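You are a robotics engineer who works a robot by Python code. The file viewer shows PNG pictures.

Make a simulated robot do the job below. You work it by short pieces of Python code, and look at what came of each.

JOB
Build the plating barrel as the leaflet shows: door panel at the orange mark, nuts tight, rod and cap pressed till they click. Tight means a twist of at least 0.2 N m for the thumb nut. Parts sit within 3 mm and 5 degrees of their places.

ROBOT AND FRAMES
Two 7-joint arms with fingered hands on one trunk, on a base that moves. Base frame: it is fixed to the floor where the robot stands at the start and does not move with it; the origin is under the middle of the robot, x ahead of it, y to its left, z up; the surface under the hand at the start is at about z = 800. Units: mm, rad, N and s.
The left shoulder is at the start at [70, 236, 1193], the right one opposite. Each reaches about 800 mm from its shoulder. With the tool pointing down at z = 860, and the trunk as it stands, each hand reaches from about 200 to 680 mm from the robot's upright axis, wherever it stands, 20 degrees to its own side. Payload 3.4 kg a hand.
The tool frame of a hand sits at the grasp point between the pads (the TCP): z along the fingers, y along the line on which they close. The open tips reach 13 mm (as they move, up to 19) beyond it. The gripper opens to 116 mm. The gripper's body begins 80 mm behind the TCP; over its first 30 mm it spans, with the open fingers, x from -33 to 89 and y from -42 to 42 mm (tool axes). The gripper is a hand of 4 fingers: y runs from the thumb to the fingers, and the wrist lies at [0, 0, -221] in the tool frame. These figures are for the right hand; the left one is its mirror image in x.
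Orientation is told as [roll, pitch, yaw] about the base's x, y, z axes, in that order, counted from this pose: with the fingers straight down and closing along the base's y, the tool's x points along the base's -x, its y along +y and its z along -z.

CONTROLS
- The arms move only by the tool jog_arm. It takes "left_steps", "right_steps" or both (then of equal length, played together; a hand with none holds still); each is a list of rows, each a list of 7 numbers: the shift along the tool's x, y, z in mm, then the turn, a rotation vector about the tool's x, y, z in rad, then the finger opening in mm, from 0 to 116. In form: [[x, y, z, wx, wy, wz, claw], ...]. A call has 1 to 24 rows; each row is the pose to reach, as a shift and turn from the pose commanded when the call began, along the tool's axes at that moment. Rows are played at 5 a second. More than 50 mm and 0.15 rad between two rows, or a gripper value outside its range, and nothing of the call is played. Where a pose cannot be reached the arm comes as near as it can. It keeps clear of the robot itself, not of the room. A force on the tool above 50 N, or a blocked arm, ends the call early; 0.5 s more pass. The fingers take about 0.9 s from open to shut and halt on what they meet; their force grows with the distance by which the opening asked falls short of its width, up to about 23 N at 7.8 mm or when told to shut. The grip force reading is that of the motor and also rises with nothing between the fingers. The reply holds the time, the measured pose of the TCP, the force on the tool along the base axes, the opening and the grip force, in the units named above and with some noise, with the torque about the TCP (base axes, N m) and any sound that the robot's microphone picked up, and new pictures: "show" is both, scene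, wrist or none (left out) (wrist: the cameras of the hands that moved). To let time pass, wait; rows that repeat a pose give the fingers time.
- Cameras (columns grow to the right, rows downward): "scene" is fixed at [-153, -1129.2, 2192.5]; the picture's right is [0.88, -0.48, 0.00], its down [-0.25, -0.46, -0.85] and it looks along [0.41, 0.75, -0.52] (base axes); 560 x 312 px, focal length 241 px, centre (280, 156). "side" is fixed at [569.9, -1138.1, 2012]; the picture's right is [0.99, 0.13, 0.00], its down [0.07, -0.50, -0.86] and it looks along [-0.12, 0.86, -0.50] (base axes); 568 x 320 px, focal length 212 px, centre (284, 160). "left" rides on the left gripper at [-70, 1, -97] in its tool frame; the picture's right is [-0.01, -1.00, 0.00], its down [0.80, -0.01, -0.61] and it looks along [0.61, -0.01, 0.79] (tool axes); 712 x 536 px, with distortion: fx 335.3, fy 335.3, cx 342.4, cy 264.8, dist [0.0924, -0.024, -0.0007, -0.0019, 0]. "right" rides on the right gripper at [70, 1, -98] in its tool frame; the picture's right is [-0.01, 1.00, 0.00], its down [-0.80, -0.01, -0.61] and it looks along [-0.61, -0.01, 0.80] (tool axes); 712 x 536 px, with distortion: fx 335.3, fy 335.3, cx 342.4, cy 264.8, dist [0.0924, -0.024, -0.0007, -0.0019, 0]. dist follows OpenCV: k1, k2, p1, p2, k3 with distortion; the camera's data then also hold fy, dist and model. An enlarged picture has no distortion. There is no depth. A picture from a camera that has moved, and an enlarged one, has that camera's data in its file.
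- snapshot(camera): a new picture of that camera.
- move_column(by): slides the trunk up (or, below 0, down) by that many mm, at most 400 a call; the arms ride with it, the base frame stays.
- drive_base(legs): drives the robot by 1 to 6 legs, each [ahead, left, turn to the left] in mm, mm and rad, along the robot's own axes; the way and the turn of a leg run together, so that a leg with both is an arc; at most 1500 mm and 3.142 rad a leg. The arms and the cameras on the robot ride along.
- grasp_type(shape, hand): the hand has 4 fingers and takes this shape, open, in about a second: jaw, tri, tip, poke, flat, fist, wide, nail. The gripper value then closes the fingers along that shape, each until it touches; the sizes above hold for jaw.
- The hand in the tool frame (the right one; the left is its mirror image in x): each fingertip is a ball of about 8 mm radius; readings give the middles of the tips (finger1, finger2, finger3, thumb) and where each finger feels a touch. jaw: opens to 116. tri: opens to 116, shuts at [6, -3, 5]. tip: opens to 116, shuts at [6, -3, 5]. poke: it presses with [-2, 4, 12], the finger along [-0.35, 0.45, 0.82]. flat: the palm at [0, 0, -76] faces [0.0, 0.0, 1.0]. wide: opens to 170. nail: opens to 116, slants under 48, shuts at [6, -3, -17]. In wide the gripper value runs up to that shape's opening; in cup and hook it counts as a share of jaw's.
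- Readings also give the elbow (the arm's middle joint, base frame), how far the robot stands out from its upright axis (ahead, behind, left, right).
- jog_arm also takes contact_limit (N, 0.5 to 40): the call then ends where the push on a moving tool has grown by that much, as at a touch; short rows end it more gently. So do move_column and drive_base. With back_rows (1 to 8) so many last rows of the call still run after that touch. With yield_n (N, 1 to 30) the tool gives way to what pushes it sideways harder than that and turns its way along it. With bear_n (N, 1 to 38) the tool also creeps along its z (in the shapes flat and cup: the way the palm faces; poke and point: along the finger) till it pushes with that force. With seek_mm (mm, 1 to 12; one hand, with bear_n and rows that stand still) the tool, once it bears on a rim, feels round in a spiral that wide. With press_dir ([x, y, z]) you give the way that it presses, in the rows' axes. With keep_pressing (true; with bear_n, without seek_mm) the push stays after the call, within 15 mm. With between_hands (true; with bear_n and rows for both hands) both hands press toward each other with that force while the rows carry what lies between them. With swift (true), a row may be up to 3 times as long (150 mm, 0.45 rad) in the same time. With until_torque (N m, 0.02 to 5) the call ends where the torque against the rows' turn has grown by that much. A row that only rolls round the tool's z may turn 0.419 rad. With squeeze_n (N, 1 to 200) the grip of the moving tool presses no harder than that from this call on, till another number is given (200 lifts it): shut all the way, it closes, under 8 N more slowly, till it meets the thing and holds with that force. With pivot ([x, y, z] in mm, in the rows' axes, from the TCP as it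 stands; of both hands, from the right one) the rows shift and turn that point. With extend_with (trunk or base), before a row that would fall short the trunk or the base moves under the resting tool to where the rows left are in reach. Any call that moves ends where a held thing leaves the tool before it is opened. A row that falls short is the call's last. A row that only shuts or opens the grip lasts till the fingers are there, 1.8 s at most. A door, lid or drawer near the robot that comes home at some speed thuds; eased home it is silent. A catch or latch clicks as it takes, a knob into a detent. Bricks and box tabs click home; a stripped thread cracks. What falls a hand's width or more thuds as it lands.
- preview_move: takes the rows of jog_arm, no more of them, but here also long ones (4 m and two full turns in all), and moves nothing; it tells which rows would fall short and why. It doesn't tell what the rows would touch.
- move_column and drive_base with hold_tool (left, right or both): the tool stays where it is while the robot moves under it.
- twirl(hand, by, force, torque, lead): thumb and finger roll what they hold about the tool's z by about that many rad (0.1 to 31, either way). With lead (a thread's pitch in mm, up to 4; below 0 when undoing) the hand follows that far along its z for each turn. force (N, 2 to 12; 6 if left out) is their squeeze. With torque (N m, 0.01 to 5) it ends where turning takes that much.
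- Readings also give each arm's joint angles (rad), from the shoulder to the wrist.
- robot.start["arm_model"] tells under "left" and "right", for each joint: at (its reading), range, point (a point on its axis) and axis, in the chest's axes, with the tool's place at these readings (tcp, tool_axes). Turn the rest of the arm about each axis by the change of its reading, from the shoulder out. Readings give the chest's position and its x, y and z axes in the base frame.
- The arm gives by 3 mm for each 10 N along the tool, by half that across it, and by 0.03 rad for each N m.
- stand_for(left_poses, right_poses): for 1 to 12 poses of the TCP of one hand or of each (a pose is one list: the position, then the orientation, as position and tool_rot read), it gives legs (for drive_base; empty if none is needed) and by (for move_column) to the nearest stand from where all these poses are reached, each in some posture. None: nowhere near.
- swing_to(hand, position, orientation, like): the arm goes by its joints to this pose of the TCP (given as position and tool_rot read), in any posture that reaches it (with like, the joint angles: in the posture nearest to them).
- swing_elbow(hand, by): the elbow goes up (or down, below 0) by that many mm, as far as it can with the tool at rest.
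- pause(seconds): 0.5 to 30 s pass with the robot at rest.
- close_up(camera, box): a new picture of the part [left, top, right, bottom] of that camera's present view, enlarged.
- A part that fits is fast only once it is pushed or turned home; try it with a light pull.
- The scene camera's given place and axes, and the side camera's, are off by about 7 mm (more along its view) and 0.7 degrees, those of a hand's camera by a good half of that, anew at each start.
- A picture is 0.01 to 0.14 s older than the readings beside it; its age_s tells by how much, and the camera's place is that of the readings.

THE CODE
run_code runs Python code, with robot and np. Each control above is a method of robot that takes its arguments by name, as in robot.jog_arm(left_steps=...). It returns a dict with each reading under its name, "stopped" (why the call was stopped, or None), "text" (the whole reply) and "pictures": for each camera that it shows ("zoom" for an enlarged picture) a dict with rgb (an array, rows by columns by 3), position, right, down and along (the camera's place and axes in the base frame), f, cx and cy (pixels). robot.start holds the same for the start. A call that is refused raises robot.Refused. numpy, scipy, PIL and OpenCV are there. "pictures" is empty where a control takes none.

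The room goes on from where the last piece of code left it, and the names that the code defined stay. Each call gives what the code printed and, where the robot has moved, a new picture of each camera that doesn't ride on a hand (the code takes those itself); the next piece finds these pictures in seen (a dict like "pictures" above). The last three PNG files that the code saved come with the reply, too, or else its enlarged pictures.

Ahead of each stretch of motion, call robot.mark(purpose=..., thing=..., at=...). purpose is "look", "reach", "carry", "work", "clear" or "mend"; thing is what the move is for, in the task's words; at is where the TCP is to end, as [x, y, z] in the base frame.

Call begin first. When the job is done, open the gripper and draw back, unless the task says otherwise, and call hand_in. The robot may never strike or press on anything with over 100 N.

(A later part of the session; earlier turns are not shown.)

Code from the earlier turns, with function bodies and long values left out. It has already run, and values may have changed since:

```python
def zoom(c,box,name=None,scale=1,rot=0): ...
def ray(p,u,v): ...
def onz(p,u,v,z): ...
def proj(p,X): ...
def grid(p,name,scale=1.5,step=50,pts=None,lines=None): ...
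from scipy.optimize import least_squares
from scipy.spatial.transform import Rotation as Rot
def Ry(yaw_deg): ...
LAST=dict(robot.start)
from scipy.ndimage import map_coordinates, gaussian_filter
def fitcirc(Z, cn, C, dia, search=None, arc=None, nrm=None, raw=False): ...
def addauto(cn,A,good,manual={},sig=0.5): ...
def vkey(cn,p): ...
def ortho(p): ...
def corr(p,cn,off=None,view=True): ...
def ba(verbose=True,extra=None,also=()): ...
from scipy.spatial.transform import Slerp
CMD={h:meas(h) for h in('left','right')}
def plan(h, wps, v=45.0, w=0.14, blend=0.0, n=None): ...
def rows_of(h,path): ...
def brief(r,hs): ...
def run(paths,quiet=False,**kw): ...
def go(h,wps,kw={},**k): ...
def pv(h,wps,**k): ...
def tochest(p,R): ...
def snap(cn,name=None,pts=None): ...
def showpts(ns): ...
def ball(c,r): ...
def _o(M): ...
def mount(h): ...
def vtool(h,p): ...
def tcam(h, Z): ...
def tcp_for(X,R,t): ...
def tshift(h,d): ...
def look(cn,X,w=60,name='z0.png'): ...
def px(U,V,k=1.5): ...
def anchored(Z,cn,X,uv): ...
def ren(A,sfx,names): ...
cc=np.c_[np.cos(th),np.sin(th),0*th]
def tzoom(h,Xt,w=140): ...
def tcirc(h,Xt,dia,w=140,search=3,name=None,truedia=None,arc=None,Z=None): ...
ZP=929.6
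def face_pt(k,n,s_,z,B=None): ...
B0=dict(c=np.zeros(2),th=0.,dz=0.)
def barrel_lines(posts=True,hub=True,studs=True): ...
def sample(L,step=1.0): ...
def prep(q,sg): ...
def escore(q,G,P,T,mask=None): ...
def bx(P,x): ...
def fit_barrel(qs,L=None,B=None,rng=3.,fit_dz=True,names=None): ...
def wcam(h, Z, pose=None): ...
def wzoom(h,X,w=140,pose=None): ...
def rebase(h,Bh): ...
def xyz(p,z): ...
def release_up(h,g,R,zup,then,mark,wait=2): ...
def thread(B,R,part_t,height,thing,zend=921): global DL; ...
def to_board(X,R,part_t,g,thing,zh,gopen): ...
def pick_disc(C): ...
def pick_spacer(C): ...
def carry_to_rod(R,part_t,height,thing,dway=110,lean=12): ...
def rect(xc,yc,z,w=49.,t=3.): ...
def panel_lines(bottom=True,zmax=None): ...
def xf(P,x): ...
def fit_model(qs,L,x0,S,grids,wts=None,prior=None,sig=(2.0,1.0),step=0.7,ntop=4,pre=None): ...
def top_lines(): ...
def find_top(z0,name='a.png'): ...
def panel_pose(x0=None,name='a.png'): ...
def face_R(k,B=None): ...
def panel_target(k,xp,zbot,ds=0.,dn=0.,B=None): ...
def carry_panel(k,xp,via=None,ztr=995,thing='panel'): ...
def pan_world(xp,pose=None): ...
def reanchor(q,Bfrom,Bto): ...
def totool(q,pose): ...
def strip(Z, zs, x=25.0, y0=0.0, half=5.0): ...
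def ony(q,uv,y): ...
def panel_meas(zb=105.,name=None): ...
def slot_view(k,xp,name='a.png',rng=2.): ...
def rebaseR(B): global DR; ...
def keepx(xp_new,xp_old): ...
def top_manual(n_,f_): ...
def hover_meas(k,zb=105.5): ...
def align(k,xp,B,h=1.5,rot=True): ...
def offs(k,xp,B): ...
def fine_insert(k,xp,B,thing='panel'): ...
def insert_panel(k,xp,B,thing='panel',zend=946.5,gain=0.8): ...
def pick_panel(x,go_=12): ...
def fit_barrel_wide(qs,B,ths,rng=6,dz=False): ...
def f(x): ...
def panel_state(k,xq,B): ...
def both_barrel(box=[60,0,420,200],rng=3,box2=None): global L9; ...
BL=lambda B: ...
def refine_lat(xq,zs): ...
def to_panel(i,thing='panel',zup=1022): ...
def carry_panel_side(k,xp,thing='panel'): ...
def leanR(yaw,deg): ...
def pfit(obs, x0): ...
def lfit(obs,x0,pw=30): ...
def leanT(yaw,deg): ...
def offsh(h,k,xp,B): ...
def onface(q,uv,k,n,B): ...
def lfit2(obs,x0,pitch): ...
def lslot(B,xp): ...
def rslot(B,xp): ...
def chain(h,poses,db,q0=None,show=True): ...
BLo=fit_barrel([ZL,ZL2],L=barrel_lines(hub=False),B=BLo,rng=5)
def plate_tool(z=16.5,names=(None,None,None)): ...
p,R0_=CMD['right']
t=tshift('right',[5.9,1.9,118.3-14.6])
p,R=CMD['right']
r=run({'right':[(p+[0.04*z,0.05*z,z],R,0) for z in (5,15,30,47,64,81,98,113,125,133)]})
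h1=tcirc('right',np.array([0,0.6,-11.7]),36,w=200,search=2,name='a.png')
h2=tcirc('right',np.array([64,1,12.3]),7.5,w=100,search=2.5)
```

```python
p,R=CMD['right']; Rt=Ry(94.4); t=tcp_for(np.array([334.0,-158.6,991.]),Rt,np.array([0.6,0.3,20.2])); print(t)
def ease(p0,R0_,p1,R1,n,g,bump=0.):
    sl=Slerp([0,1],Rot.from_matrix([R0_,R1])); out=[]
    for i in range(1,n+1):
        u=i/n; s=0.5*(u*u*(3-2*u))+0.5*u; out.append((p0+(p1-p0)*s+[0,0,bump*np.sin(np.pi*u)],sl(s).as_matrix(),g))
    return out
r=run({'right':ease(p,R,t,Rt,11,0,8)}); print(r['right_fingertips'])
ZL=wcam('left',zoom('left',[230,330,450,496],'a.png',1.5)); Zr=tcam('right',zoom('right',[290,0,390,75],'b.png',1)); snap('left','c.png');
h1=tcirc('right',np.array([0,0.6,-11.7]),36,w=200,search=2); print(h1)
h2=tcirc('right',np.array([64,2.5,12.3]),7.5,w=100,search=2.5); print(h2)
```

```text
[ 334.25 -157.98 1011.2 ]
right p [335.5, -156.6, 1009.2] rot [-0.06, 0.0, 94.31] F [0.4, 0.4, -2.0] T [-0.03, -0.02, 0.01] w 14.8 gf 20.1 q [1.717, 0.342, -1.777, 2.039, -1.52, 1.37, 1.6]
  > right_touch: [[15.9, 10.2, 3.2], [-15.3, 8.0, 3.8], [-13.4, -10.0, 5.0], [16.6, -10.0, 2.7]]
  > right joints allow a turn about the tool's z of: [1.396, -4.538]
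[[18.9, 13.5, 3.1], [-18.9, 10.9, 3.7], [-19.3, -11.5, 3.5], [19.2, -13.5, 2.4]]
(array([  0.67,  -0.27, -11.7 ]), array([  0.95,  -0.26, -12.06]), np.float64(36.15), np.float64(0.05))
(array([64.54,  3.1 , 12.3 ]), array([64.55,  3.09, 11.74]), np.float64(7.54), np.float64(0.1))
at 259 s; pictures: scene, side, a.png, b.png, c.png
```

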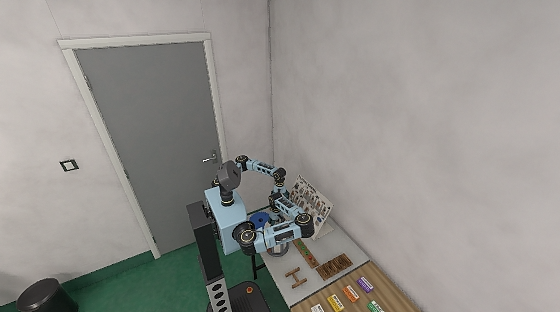

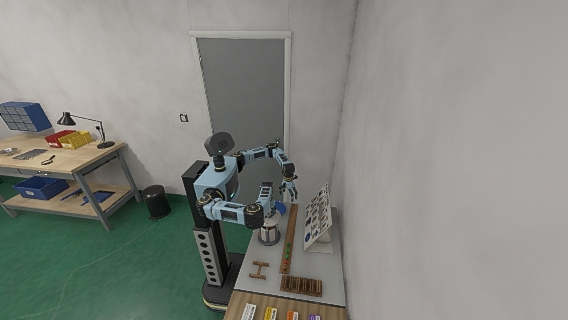

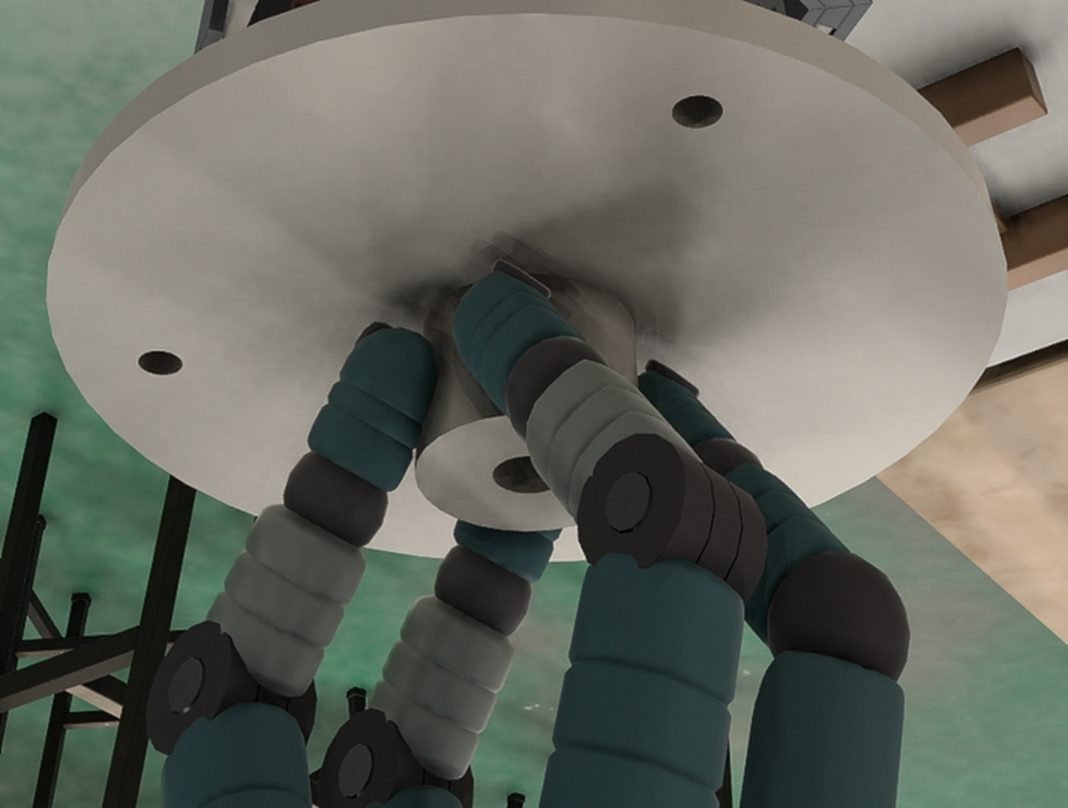

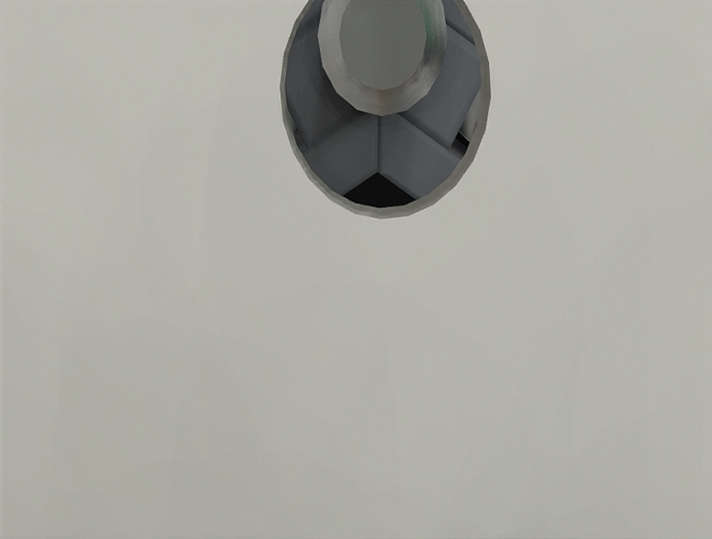

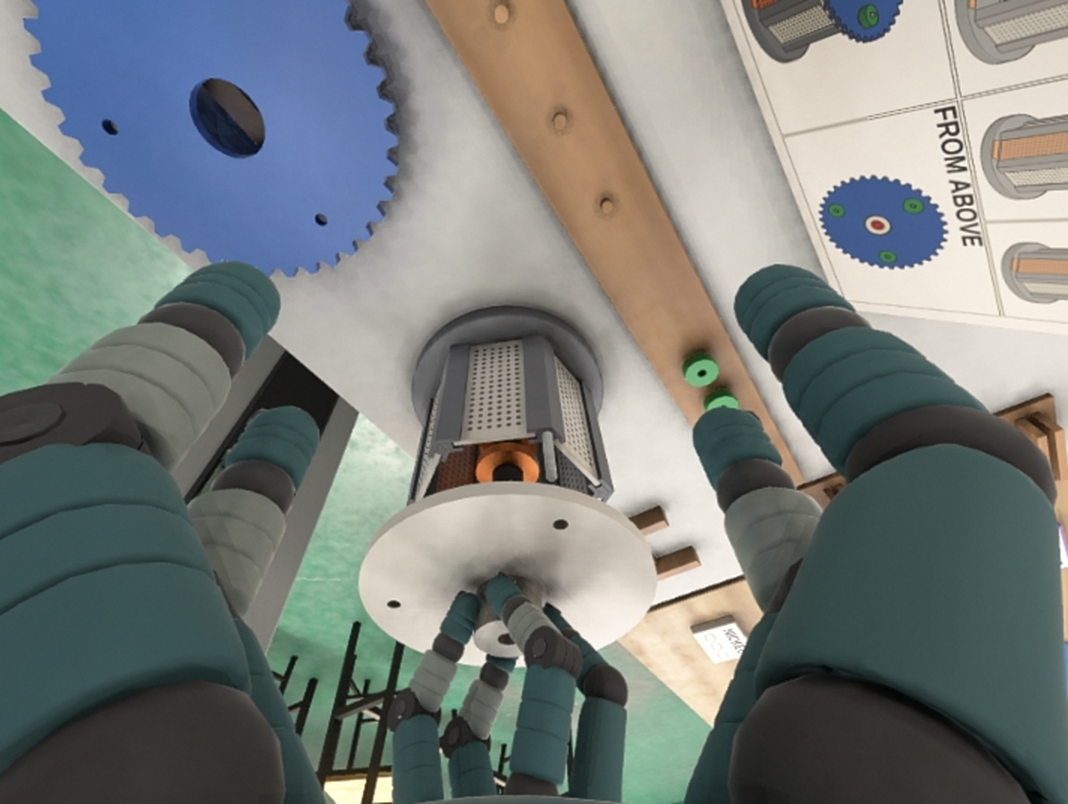

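```python
def circ_pts(q,C,r,arc,sr=1.5,n=60):
    img=gaussian_filter(q['rgb'].astype(float),(1,1,0)); th=np.radians(np.linspace(*arc,n)); rs=r+np.linspace(-sr,sr,61); out=[]
    for a in th:
        P=C+np.outer(rs,[np.cos(a),np.sin(a),0]); uv=proj(q,P)
        if uv.min()<2 or uv[:,0].max()>q['rgb'].shape[1]-3 or uv[:,1].max()>q['rgb'].shape[0]-3: continue
        pr=np.stack([map_coordinates(img[...,c],[uv[:,1],uv[:,0]],order=1) for c in range(3)],-1); g=np.linalg.norm(pr[2:]-pr[:-2],axis=1); out.append(uv[1:-1][g.argmax()])
    return np.array(out)
def plate_left(B,z0,angs=(30,150),R_=80,names=('a.png',),box=[225,300,455,473],rimarcs=[(-50,160)]):
    Za=wcam('left',zoom('left',[240,200,440,351])); B=fit_barrel([Za],L=[np.array([face_pt(k,60.4,34.87,z,B0) for z in (822,ZP)]) for k in (0,1)]+[np.array([face_pt(1,60.4,s_,z,B0) for z in (822,ZP)]) for s_ in(20,-20)]+barrel_lines(hub=False,studs=False)[0:6],B=B,rng=1.5,fit_dz=False)
    Z=wcam('left',zoom('left',box)); C=np.r_[B['c'],z0+B['dz']]; hs=[]
    for a in angs:
        a=B['th']+np.radians(a); X=C+63.5*np.array([np.cos(a),np.sin(a),0]); Zh=wzoom('left',X,70); uv,Ch,dd,e=fitcirc(Zh,'left',X,7.5,4,raw=True); hs.append((Zh,uv)); print('hole d %.2f e %.2f'%(dd,e),end=' ')
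    x=np.r_[C,B['th'],0,0]
    def model(x): 
        Rm_=Rot.from_rotvec([x[4],x[5],0]).as_matrix(); return Rm_,[x[:3]+Rm_@(63.5*np.array([np.cos(x[3]+np.radians(a)),np.sin(x[3]+np.radians(a)),0])) for a in angs]
    def res(x,rim):
        Rm_,H=model(x); o=[]
        for (Zh,uv),X in zip(hs,H): o+=list((proj(Zh,X)[0]-uv)*Z['f']/Zh['f']*4)
        for uv in rim:
            o_,d=ray(Z,*uv); n_=Rm_[:,2]; P=o_+d*((x[:3]-o_)@n_)/(d@n_); o.append((np.linalg.norm(P-x[:3])-R_)*2)
        return o+[x[4]*100,x[5]*100]+([(x[2]-C[2])*3] if len(rim)==0 else [])
    x=least_squares(res,x,args=([],)).x
    for sr in (2.5,1.):
        rim=np.vstack([circ_pts(Z,x[:3],R_,a,sr) for a in rimarcs]); s=least_squares(res,x,args=(rim,),loss='soft_l1',f_scale=.3); x=s.x
    print('\nplate offset',np.round(x[:2]-B['c'],2),'top z %.2f'%(x[2]-B['dz']),'turn %.2f'%np.degrees(x[3]-B['th']),'tilt',np.degrees(x[4:]),'res %.2f'%np.median(np.abs(s.fun)))
    grid(Z,names[0],1.5,0,lines=[x[:3]+R_*cc]+[X+3.75*cc for X in model(x)[1]]); return x,B
xp_,BLo=plate_left(BLo,997)
zs=CMD['right'][0][2]-2-965.2
s1=tcirc('right',onz(Zr,383,33,zs),4.0,w=100,search=1,name='b.png',arc=(60,300)); print(s1)
h2=tcirc('right',np.array([64.5,3.1,11.9]),7.5,w=100,search=1); print(h2)
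```

```text
barrel c [ 336.37 -159.28] th 2.75 dz -0.42 score 2106 (off: 1081)
hole d 7.49 e 0.00 hole d 7.46 e 0.01 
plate offset [1.31 1.03] top z 996.30 turn -1.61 tilt [ 0.16 -0.09] res 0.11
(array([66.05,  3.16, 44.  ]), array([66.02,  2.9 ,  0.15]), np.float64(5.81), np.float64(0.02))
(array([64.53,  3.08, 11.9 ]), array([64.53,  3.08, 11.64]), np.float64(7.52), np.float64(0.07))
at 259 s; pictures: a.png, b.png
```

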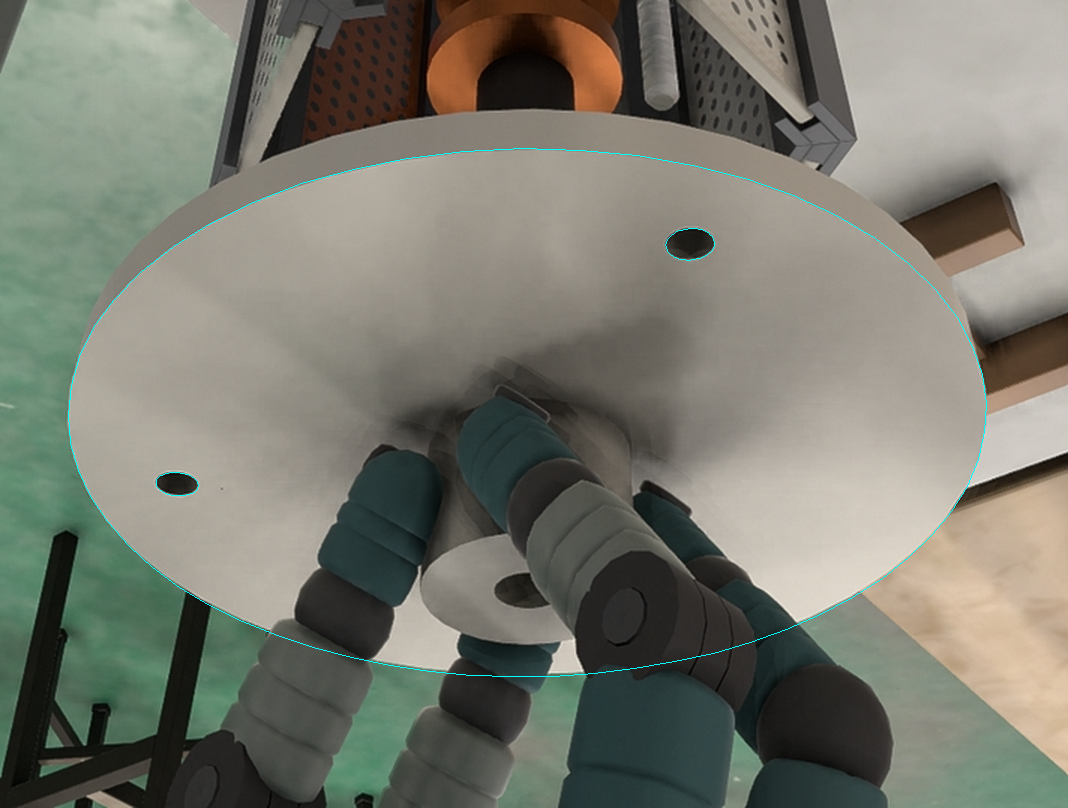

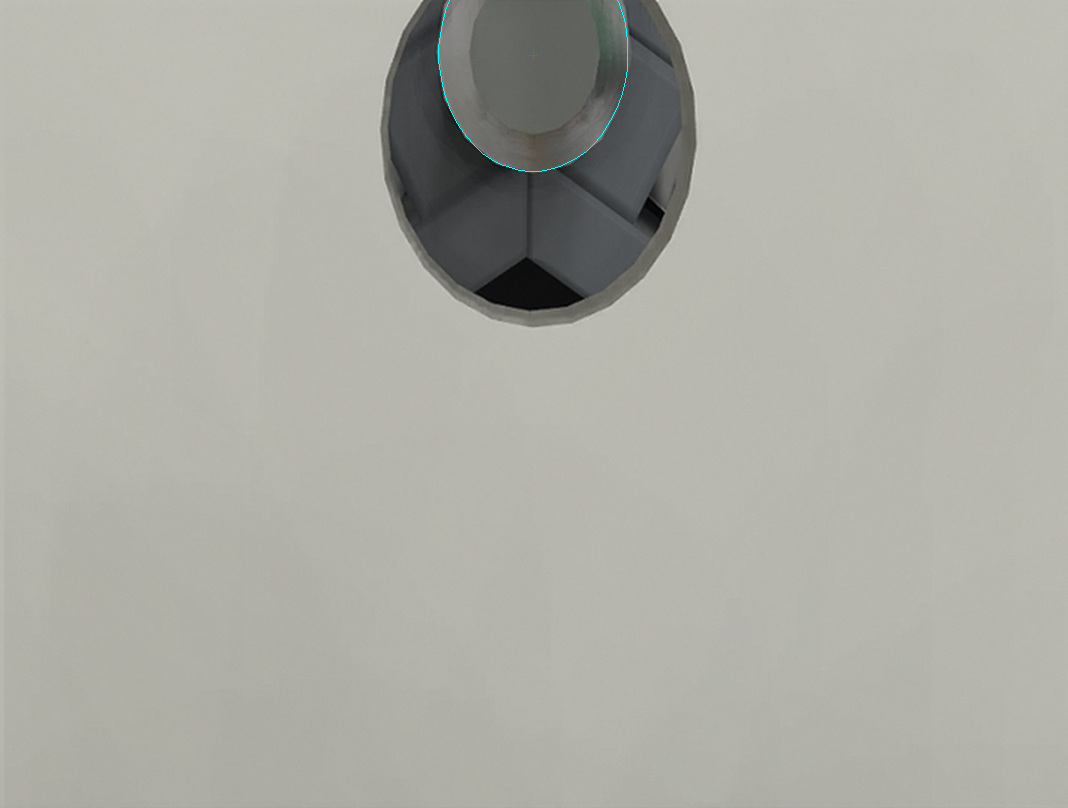

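```python
a_=onz(ZL,*px(186,217),965.2+BLo['dz']); b_=onz(ZL,*px(716,332),965.2+BLo['dz']); c_=onz(ZL,*px(521,275),984.4+BLo['dz'])
cen=np.mean([a_[:2]-63.5*np.array([np.cos(BLo['th']+np.radians(150)),np.sin(BLo['th']+np.radians(150))]),b_[:2]-63.5*np.array([np.cos(BLo['th']+np.radians(270)),np.sin(BLo['th']+np.radians(270))])],0)
print('rod top offset',c_[:2]-cen, np.linalg.norm(a_-b_))
def adjust(h,dxy,dth,dz,cen_t):
    p,R=CMD[h]; C=p+R@cen_t; R2=Rot.from_euler('z',dth,degrees=True).as_matrix()@R; return tcp_for(C+[dxy[0],dxy[1],dz],R2,cen_t),R2
t,Rt=adjust('right',(-1.5,-1.25),1.7,-2.3,np.array([0.95,-0.26,12]))
r=run({'right':[(t+[0,0,1],Rt,0),(t,Rt,0)]}); print(r['right_fingertips'])
xp_,BLo=plate_left(BLo,994)
def hole_stud(name='b.png',zs=None):
    Zr=tcam('right',zoom('right',[290,0,390,75])); h2=tcirc('right',HT,7.5,search=1.5,Z=Zr); s1=tcirc('right',np.r_[h2[0][:2],zs],5.8,search=2,Z=Zr,name=name,arc=(50,310))
    d=CMD['right'][1]@(h2[0]-s1[0]); print('hole',h2[0],'stud',s1[0],s1[2],'hole - stud (world)',d[:2]); return h2[0]
HT=np.array([64.5,3.1,11.9]); HT=hole_stud(zs=42)
```

```text
rod top offset [-0.12 -0.34] 109.26500496716397
right p [334.5, -158.3, 1006.7] rot [0.11, 0.11, 96.03] F [-0.2, -0.4, -1.5] T [0.03, 0.01, -0.01] w 14.8 gf 20.0 q [1.712, 0.346, -1.782, 2.04, -1.525, 1.368, 1.569]
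  > right_touch: [[14.6, 9.6, 2.8], [-15.0, 7.5, 4.0], [-14.9, -10.7, 2.1], [15.9, -10.3, 2.2]]
  > right joints allow a turn about the tool's z of: [1.396, -4.538]
[[18.9, 13.5, 3.1], [-18.9, 10.9, 3.7], [-19.3, -11.5, 3.5], [19.2, -13.5, 2.4]]
barrel c [ 336.31 -159.27] th 2.72 dz -0.42 score 2110 (off: 1097)
hole d 7.48 e 0.01 hole d 7.44 e 0.00 
plate offset [ 1.2  -0.58] top z 993.27 turn -0.04 tilt [ 0.27 -0.15] res 0.14
hole [64.47  3.21 11.9 ] stud [63.08  5.08 42.  ] 6.05 hole - stud (world) [ 2.01 -1.18]
at 260 s; pictures: scene, side, a.png, b.png
```

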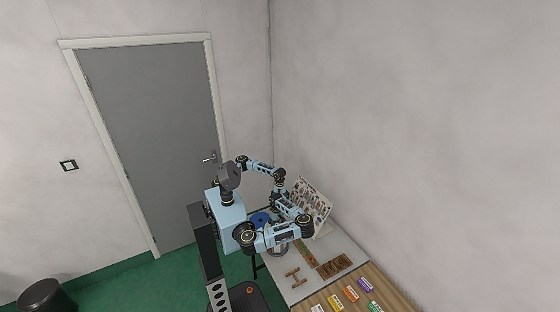

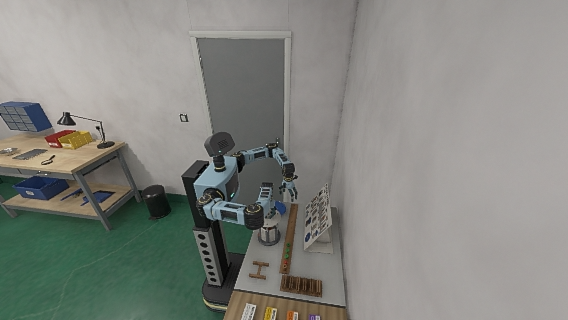

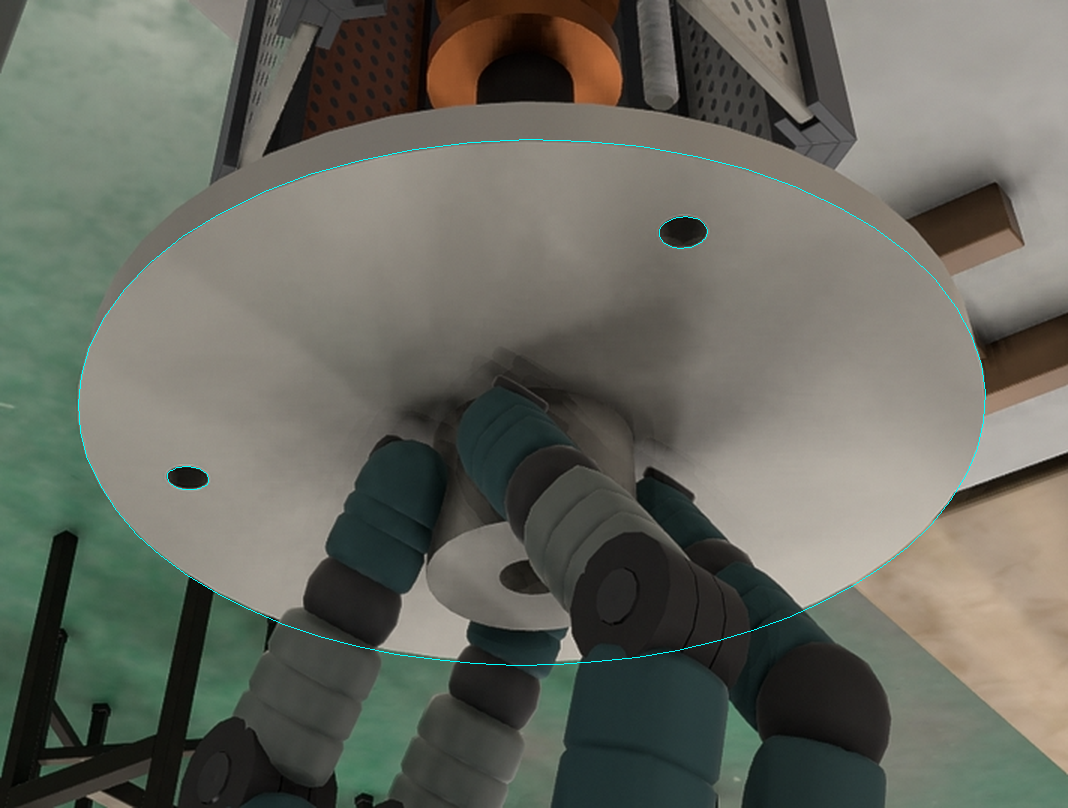

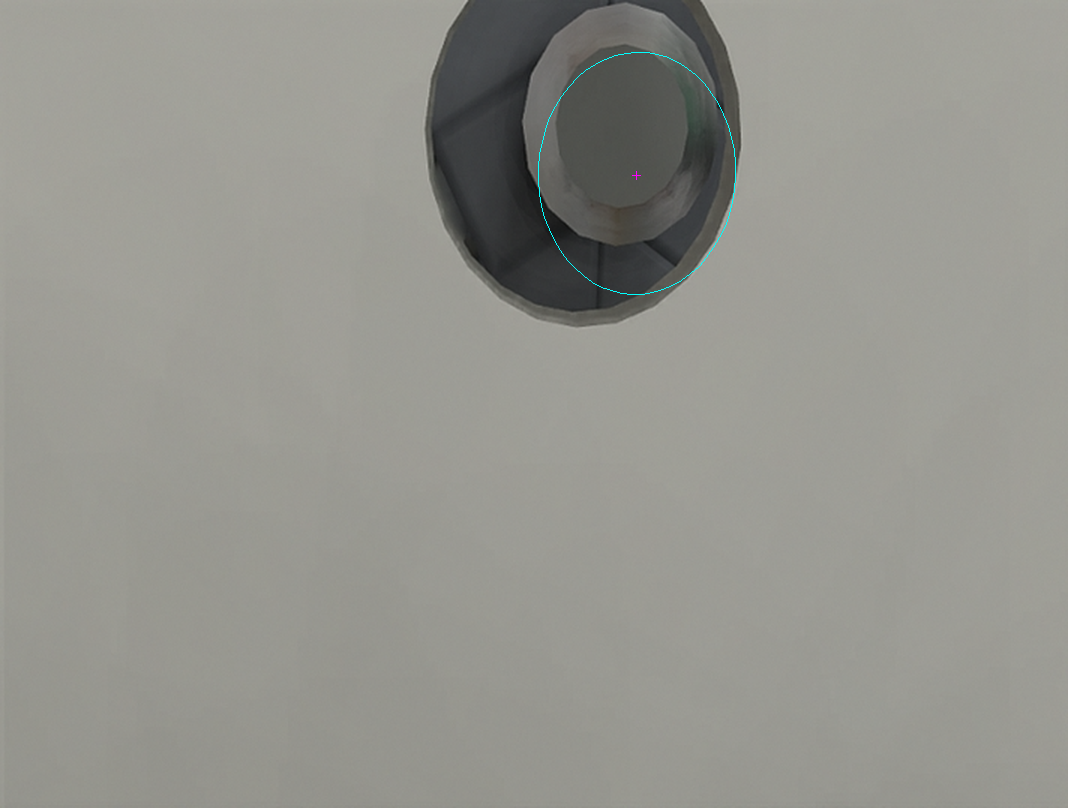

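```python
t,Rt=adjust('right',(-1.3,0.25),0.05,0,np.array([0.95,-0.26,12]))
r=run({'right':[(t+[0,0,z],Rt,0) for z in (0,-2,-6,-11,-15,-18)]},contact_limit=4); print(r['right_fingertips'])
xp_,BLo=plate_left(BLo,975.3,box=[225,280,455,453])
def hole_stud(zs,name='b.png'):
    Zr=tcam('right',zoom('right',[290,0,390,75])); h2=tcirc('right',HT,7.5,search=1.5,Z=Zr); s1=tcirc('right',np.r_[h2[0][:2],zs],4.0,search=1.2,Z=Zr,name=name)
    d=CMD['right'][1]@(h2[0]-s1[0]); print('hole',h2[0],'stud',s1[0],s1[2],'hole - stud (world)',d[:2]); return h2[0]
HT=hole_stud(23)
```

```text
right p [332.6, -159.5, 988.3] rot [0.11, 0.11, 96.03] F [0.8, -0.4, -1.7] T [-0.02, -0.03, -0.03] w 14.8 gf 20.4 q [1.684, 0.337, -1.813, 2.04, -1.569, 1.342, 1.583]
  > right_touch: [[15.2, 10.0, 4.0], [-15.4, 7.6, 3.0], [-15.0, -10.9, 3.3], [16.3, -10.3, 3.6]]
  > right joints allow a turn about the tool's z of: [1.396, -4.538]
[[18.9, 13.5, 3.1], [-18.7, 10.8, 3.4], [-19.3, -11.5, 3.5], [19.2, -13.5, 2.4]]
barrel c [ 336.53 -159.25] th 2.92 dz -0.42 score 1826 (off: 1012)
hole d 7.53 e 0.01 hole d 7.53 e 0.01 
plate offset [-1.38 -0.46] top z 975.78 turn -0.98 tilt [0.46 0.27] res 0.16
hole [64.49  3.74 11.9 ] stud [64.45  2.7  23.  ] 4.79 hole - stud (world) [-1.03 -0.15]
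at 262 s; pictures: scene, side, a.png, b.png
```

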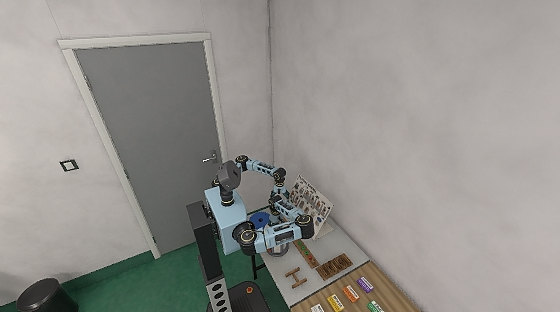

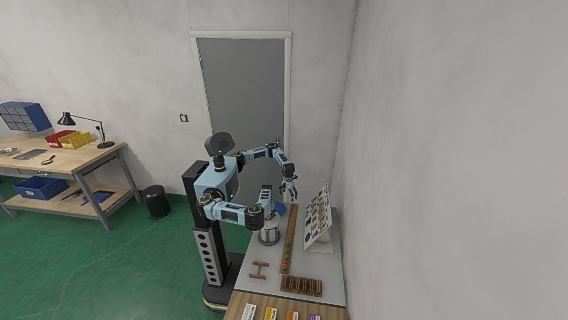

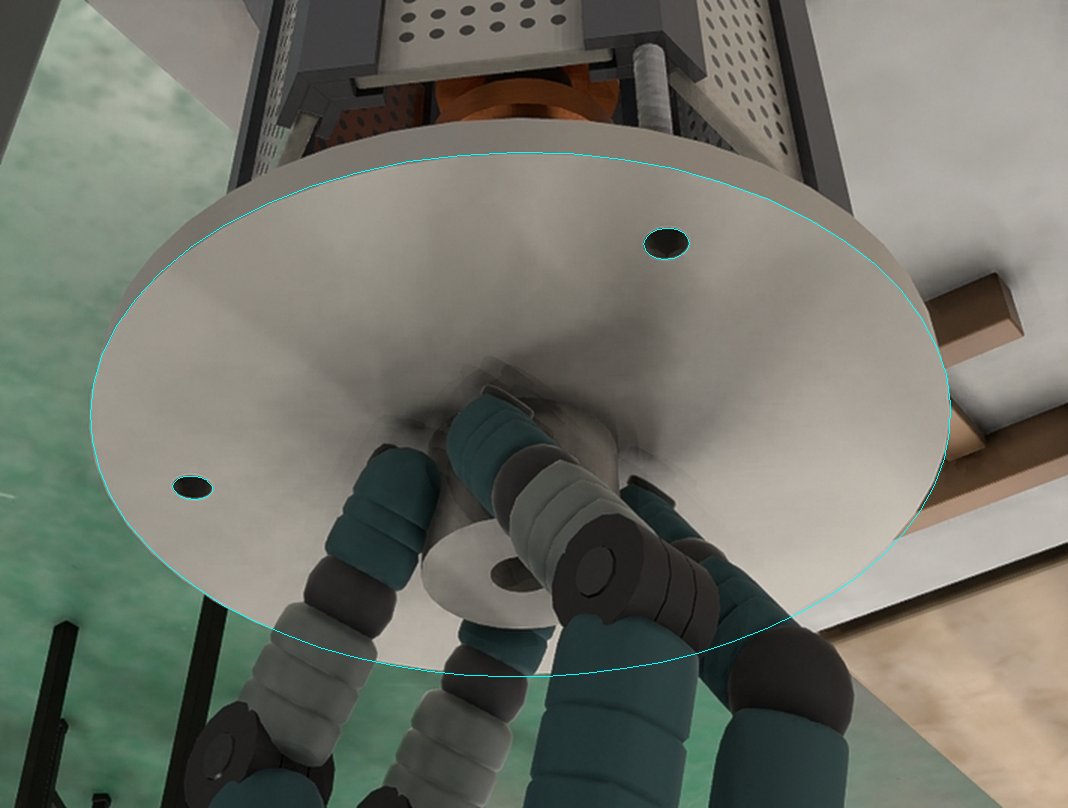

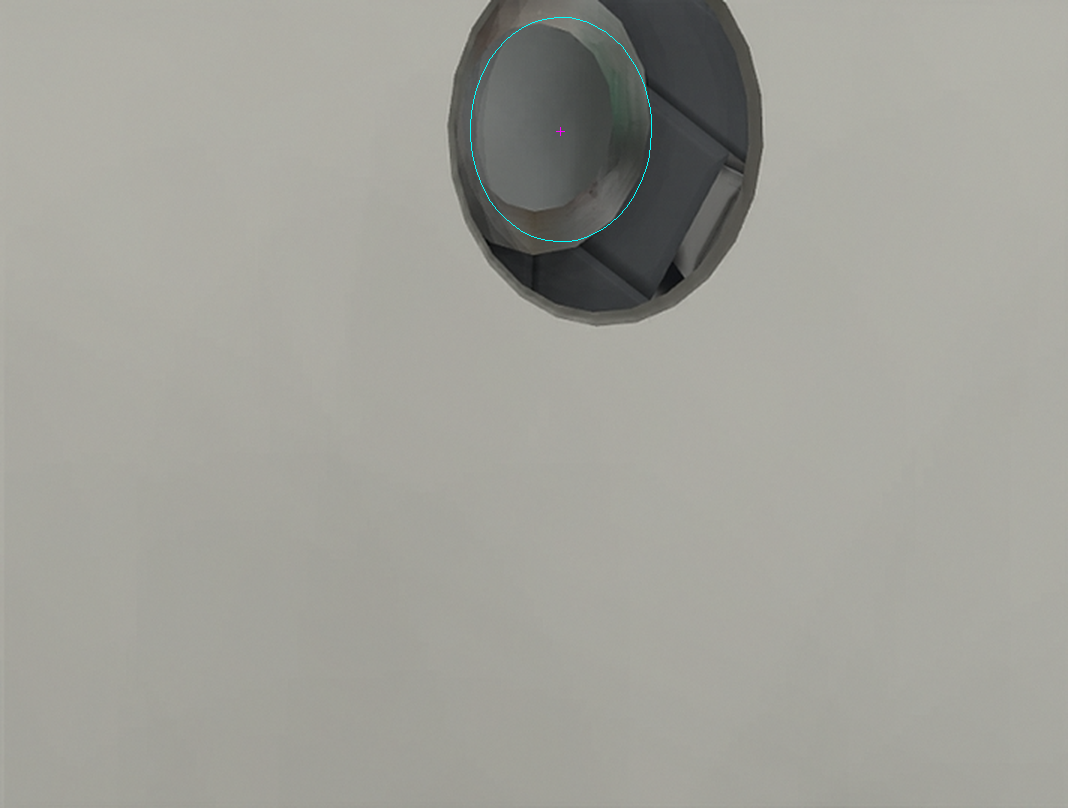

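```python
t,Rt=adjust('right',(1.0,0.15),0.8,0,np.array([0.95,-0.26,12]))
r=run({'right':[(t+[0,0,z],Rt,0) for z in (-0.3,-1.5,-3.5,-6,-11,-18,-26,-33,-37,-38.5)]},contact_limit=4); print(r['right_fingertips'])
ZL=wcam('left',zoom('left',[225,255,455,428],'a.png',1.5)); Zr=tcam('right',zoom('right',[290,0,390,75],'b.png',1))
```

```text
right p [333.1, -159.2, 949.6] rot [0.17, 0.0, 97.12] F [-0.5, 0.2, -0.4] T [0.02, 0.04, -0.06] w 14.8 gf 19.5 q [1.616, 0.316, -1.88, 2.002, -1.656, 1.286, 1.566]
  > right_touch: [[14.9, 10.3, 2.9], [-14.6, 7.6, 2.6], [-13.4, -9.0, 3.0], [15.7, -10.7, 3.0]]
  > right joints allow a turn about the tool's z of: [1.396, -4.538]
[[18.9, 13.5, 3.1], [-18.4, 12.1, 2.7], [-18.5, -10.4, 3.3], [19.2, -13.5, 2.4]]
at 265 s; pictures: scene, side, a.png, b.png
```

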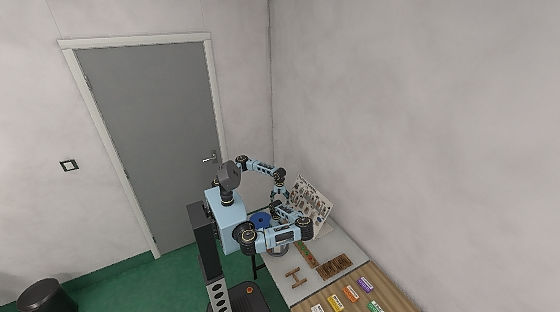

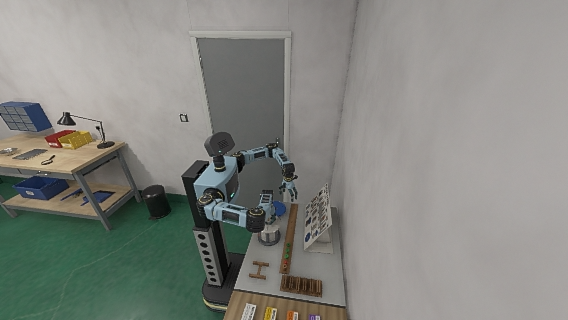

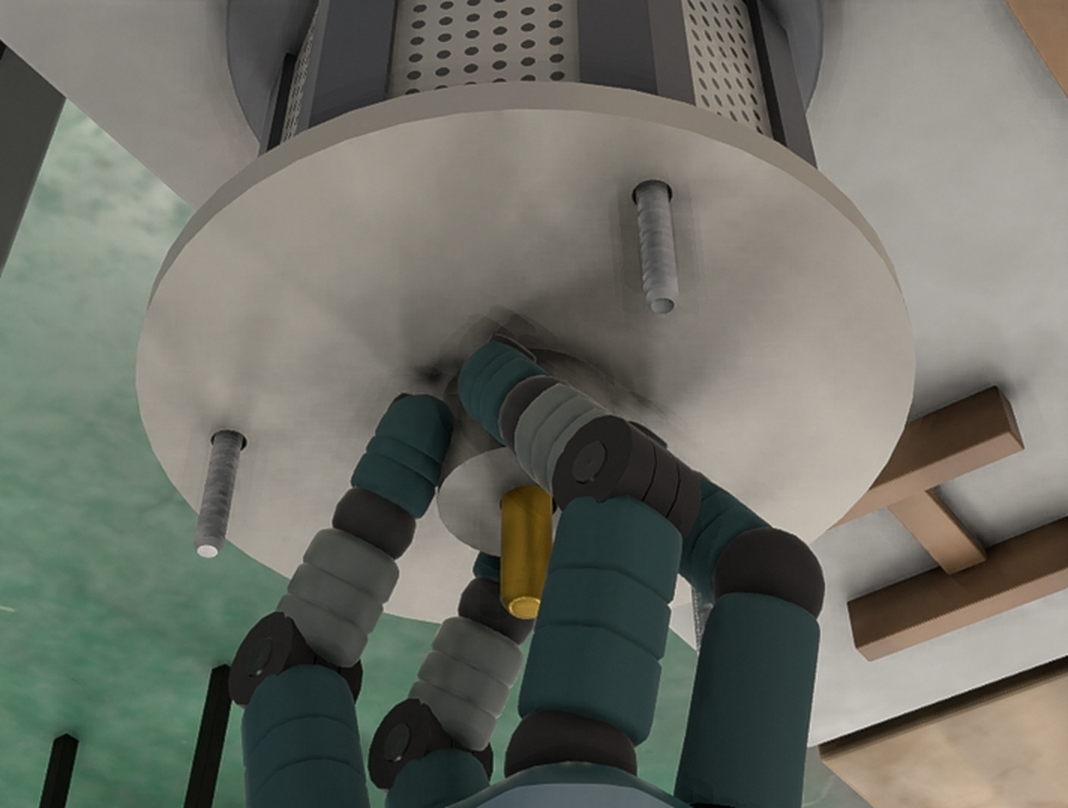

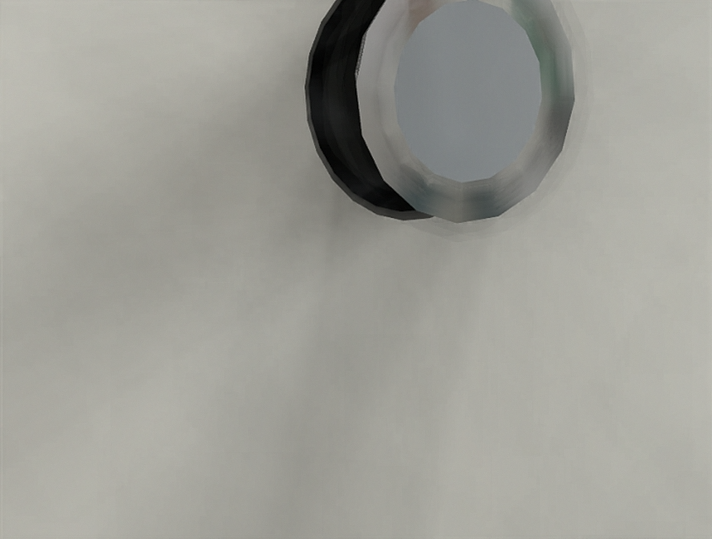

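```python
p,R=CMD['right']
robot.mark(purpose='clear',thing='white end plate',at=xyz(p,1020).tolist())
r=run({'right':[(p,R,24)]},quiet=True); print([l for l in r['text'].split('\n') if 'heard' in l or 'stop' in l or 'touch' in l])
G=np.array([328.,93.8,0]); ax=np.array([np.cos(np.radians(75)),np.sin(np.radians(75)),0])
PRg=G-110*ax+[0,0,880]; PLg=G+112*ax+[0,0,880]
wr=[(xyz(p,1012),R,24,22),(np.array([325,-110,1030.]),Ry(160),36,45),(np.array([305,-25,1015.]),Ry(232),52,45),(xyz(PRg,965)+4*ax,Ry(255),60,35),(PRg,Ry(255),60,26)]
pr=plan('right',wr,w=0.145,blend=0.4); print(len(pr))
wl=[(np.array([400,130,1020.]),Ry(68),75,30),(PLg+[0,0,40],Ry(75),60,30),(PLg,Ry(75),60,20)]
pl=plan('left',wl,blend=0.6,n=16)
pv('right',wr,w=0.145,blend=0.4); pv('left',wl)
print(np.round([x[0] for x in pr]))
```

```text
['right_touch: [-, -, [-13.7, -11.0, 4.2], [13.9, -12.8, 3.9]]']
26
13 every row is in reach
12 every row is in reach
[[ 332. -159.  974.]
 [ 332. -159.  995.]
 [ 332. -157. 1012.]
 [ 331. -152. 1015.]
 [ 330. -145. 1017.]
 [ 329. -139. 1019.]
 [ 328. -133. 1022.]
 [ 328. -127. 1024.]
 [ 327. -121. 1026.]
 [ 326. -114. 1028.]
 [ 324. -107. 1029.]
 [ 322.  -98. 1028.]
 [ 320.  -88. 1026.]
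 [ 318.  -79. 1025.]
 [ 315.  -70. 1023.]
 [ 313.  -60. 1021.]
 [ 311.  -51. 1020.]
 [ 309.  -41. 1018.]
 [ 307.  -32. 1016.]
 [ 305.  -23. 1010.]
 [ 303.  -18.  993.]
 [ 301.  -12.  975.]
 [ 300.   -9.  955.]
 [ 300.  -10.  930.]
 [ 300.  -11.  905.]
 [ 300.  -12.  880.]]
at 266 s; pictures: scene, side
```

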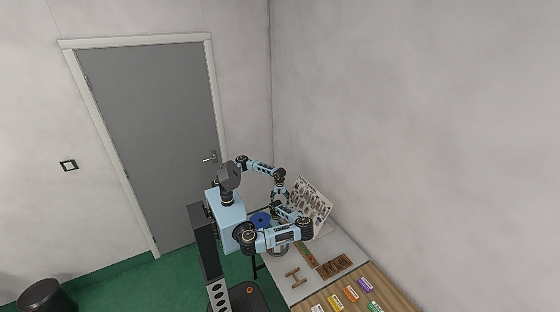

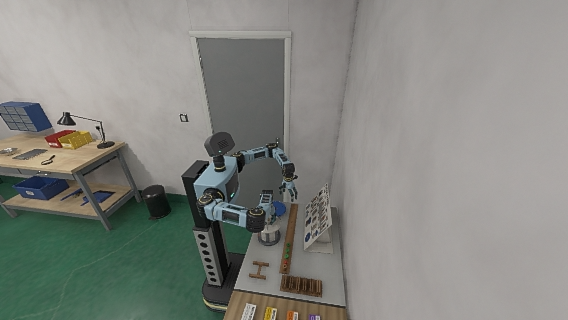

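```python
print(LAST['text']); snap('right','a.png'); ZL=wcam('left',zoom('left',[250,300,430,436],'b.png',1.5))
```

```text
time: 266.0
left_position: [443.8, -6.4, 1058.7]
left_tool_rot: [-0.003, -0.004, 0.942]
left_ft_force: [-1.0, -0.7, 0.2]
left_mean force: [-0.06, -0.04, -0.08]
left_wrist_torque: [-0.01, 0.03, -0.04]
left_gripper_width: 96.3
left_grasp_force: 0.0
left_shape: jaw
left_fingertips: [[-19.1, 56.2, 5.7], [18.8, 56.5, 4.5], [18.6, -54.7, 4.9], [-18.9, -56.1, 4.7]]
left_joint angles: [1.6, 0.784, -1.529, 1.908, -1.538, 1.621, 0.497]
left_elbow: [281.7, 254.8, 1264.8]
right_position: [332.9, -159.0, 949.2]
right_tool_rot: [0.003, 0.0, 1.695]
right_ft_force: [0.5, -0.4, 0.3]
right_mean force: [0.09, 0.1, -0.39]
right_wrist_torque: [0.0, -0.05, -0.02]
right_gripper_width: 22.2
right_grasp_force: 0.1
right_shape: tip
right_fingertips: [[19.6, 18.0, 3.0], [-19.3, 14.7, 4.1], [-18.8, -16.0, 4.0], [18.4, -18.2, 4.4]]
right_touch: [-, -, [-13.7, -11.0, 4.2], [13.9, -12.8, 3.9]]
right_joint angles: [1.616, 0.314, -1.881, 2.0, -1.658, 1.286, 1.566]
right_elbow: [337.8, -451.7, 1260.1]
right joints allow a turn about the tool's z of: [1.396, -4.538]
trunk travel left (down, up): [-762.0, 178.0]
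robot x, y, heading: [-0.3, -153.6, 0.002]
stands out: [518.0, 263.0, 472.0, 355.0]
chest position: [3.4, -153.8, 1257.4]
chest axes: [[1.0, -0.0016, -0.0029], [0.0016, 1.0, -0.0006], [0.0029, 0.0006, 1.0]]
at 266 s; pictures: a.png, b.png
```

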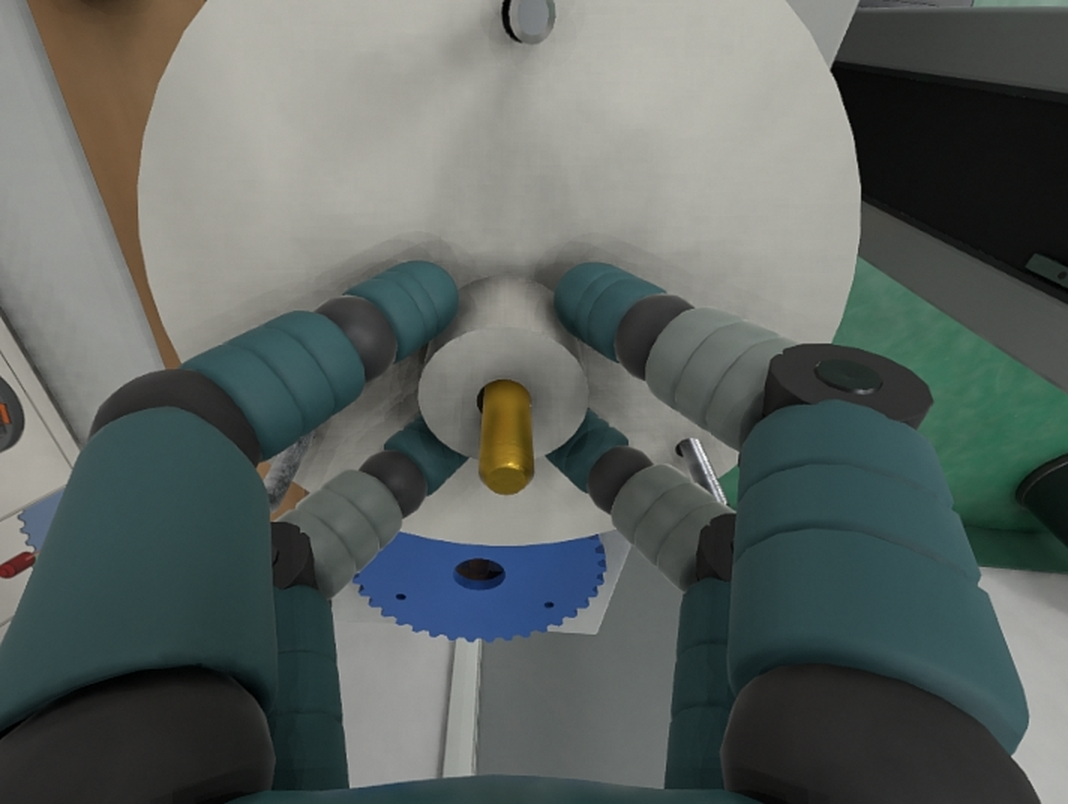

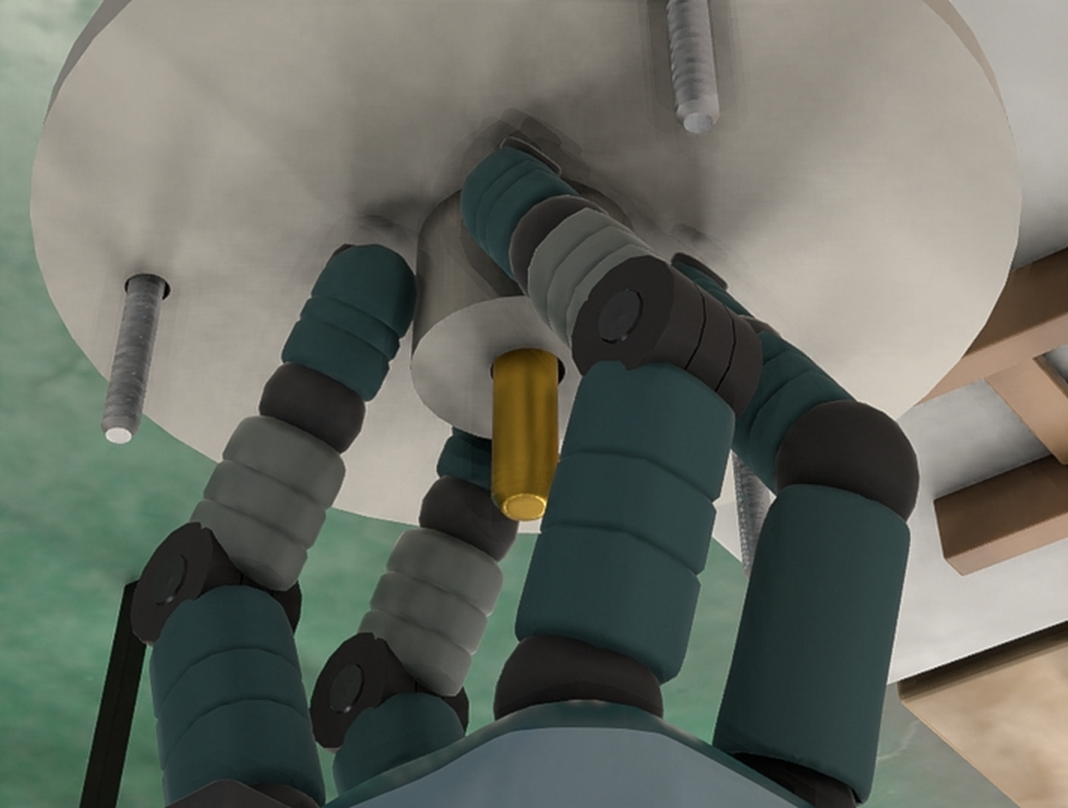

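```python
p,R=CMD['right']
wr=[(xyz(p,1012),R,32,22),(np.array([325,-110,1030.]),Ry(160),40,45),(np.array([305,-25,1015.]),Ry(232),52,45),(xyz(PRg,965)+4*ax,Ry(255),60,35),(PRg,Ry(255),60,26)]
pr=plan('right',wr,w=0.147,blend=0.4)
pr=[(p+[0,0,2],R,32),(p+[0,0,12],R,32)]+[(a,b,max(c,32)) for a,b,c in pr]
r=run({'right':pr[:4]},quiet=True)
robot.mark(purpose='reach',thing='blue gear',at=(G-107*ax+[0,0,830]).tolist())
pl=plan('left',wl,blend=0.6,n=18)
r=run({'right':pr[4:],'left':pl},squeeze_n=23)
snap('right','a.png'); snap('left','b.png'); look('side',np.array([320,-60,920.]),70,'c.png');
```

```text
right p [299.1, -12.7, 876.7] rot [0.06, -0.34, -105.02] F [0.1, -0.5, 0.0] T [-0.02, 0.03, -0.01] w 59.7 gf 0.0 q [1.414, -0.246, -1.937, 1.463, -1.698, 1.234, -1.122]
left p [355.4, 203.6, 882.3] rot [-0.06, 0.17, 75.0] F [0.0, 0.5, -0.1] T [-0.03, 0.03, 0.0] w 60.1 gf 0.1 q [1.22, 1.477, -1.707, 2.082, -1.852, 1.166, 0.405]
  > left joints allow a turn about the tool's z of: [3.316, -2.443]
  > right joints allow a turn about the tool's z of: [4.189, -1.745]
at 273 s; pictures: scene, side, a.png, b.png, c.png
```

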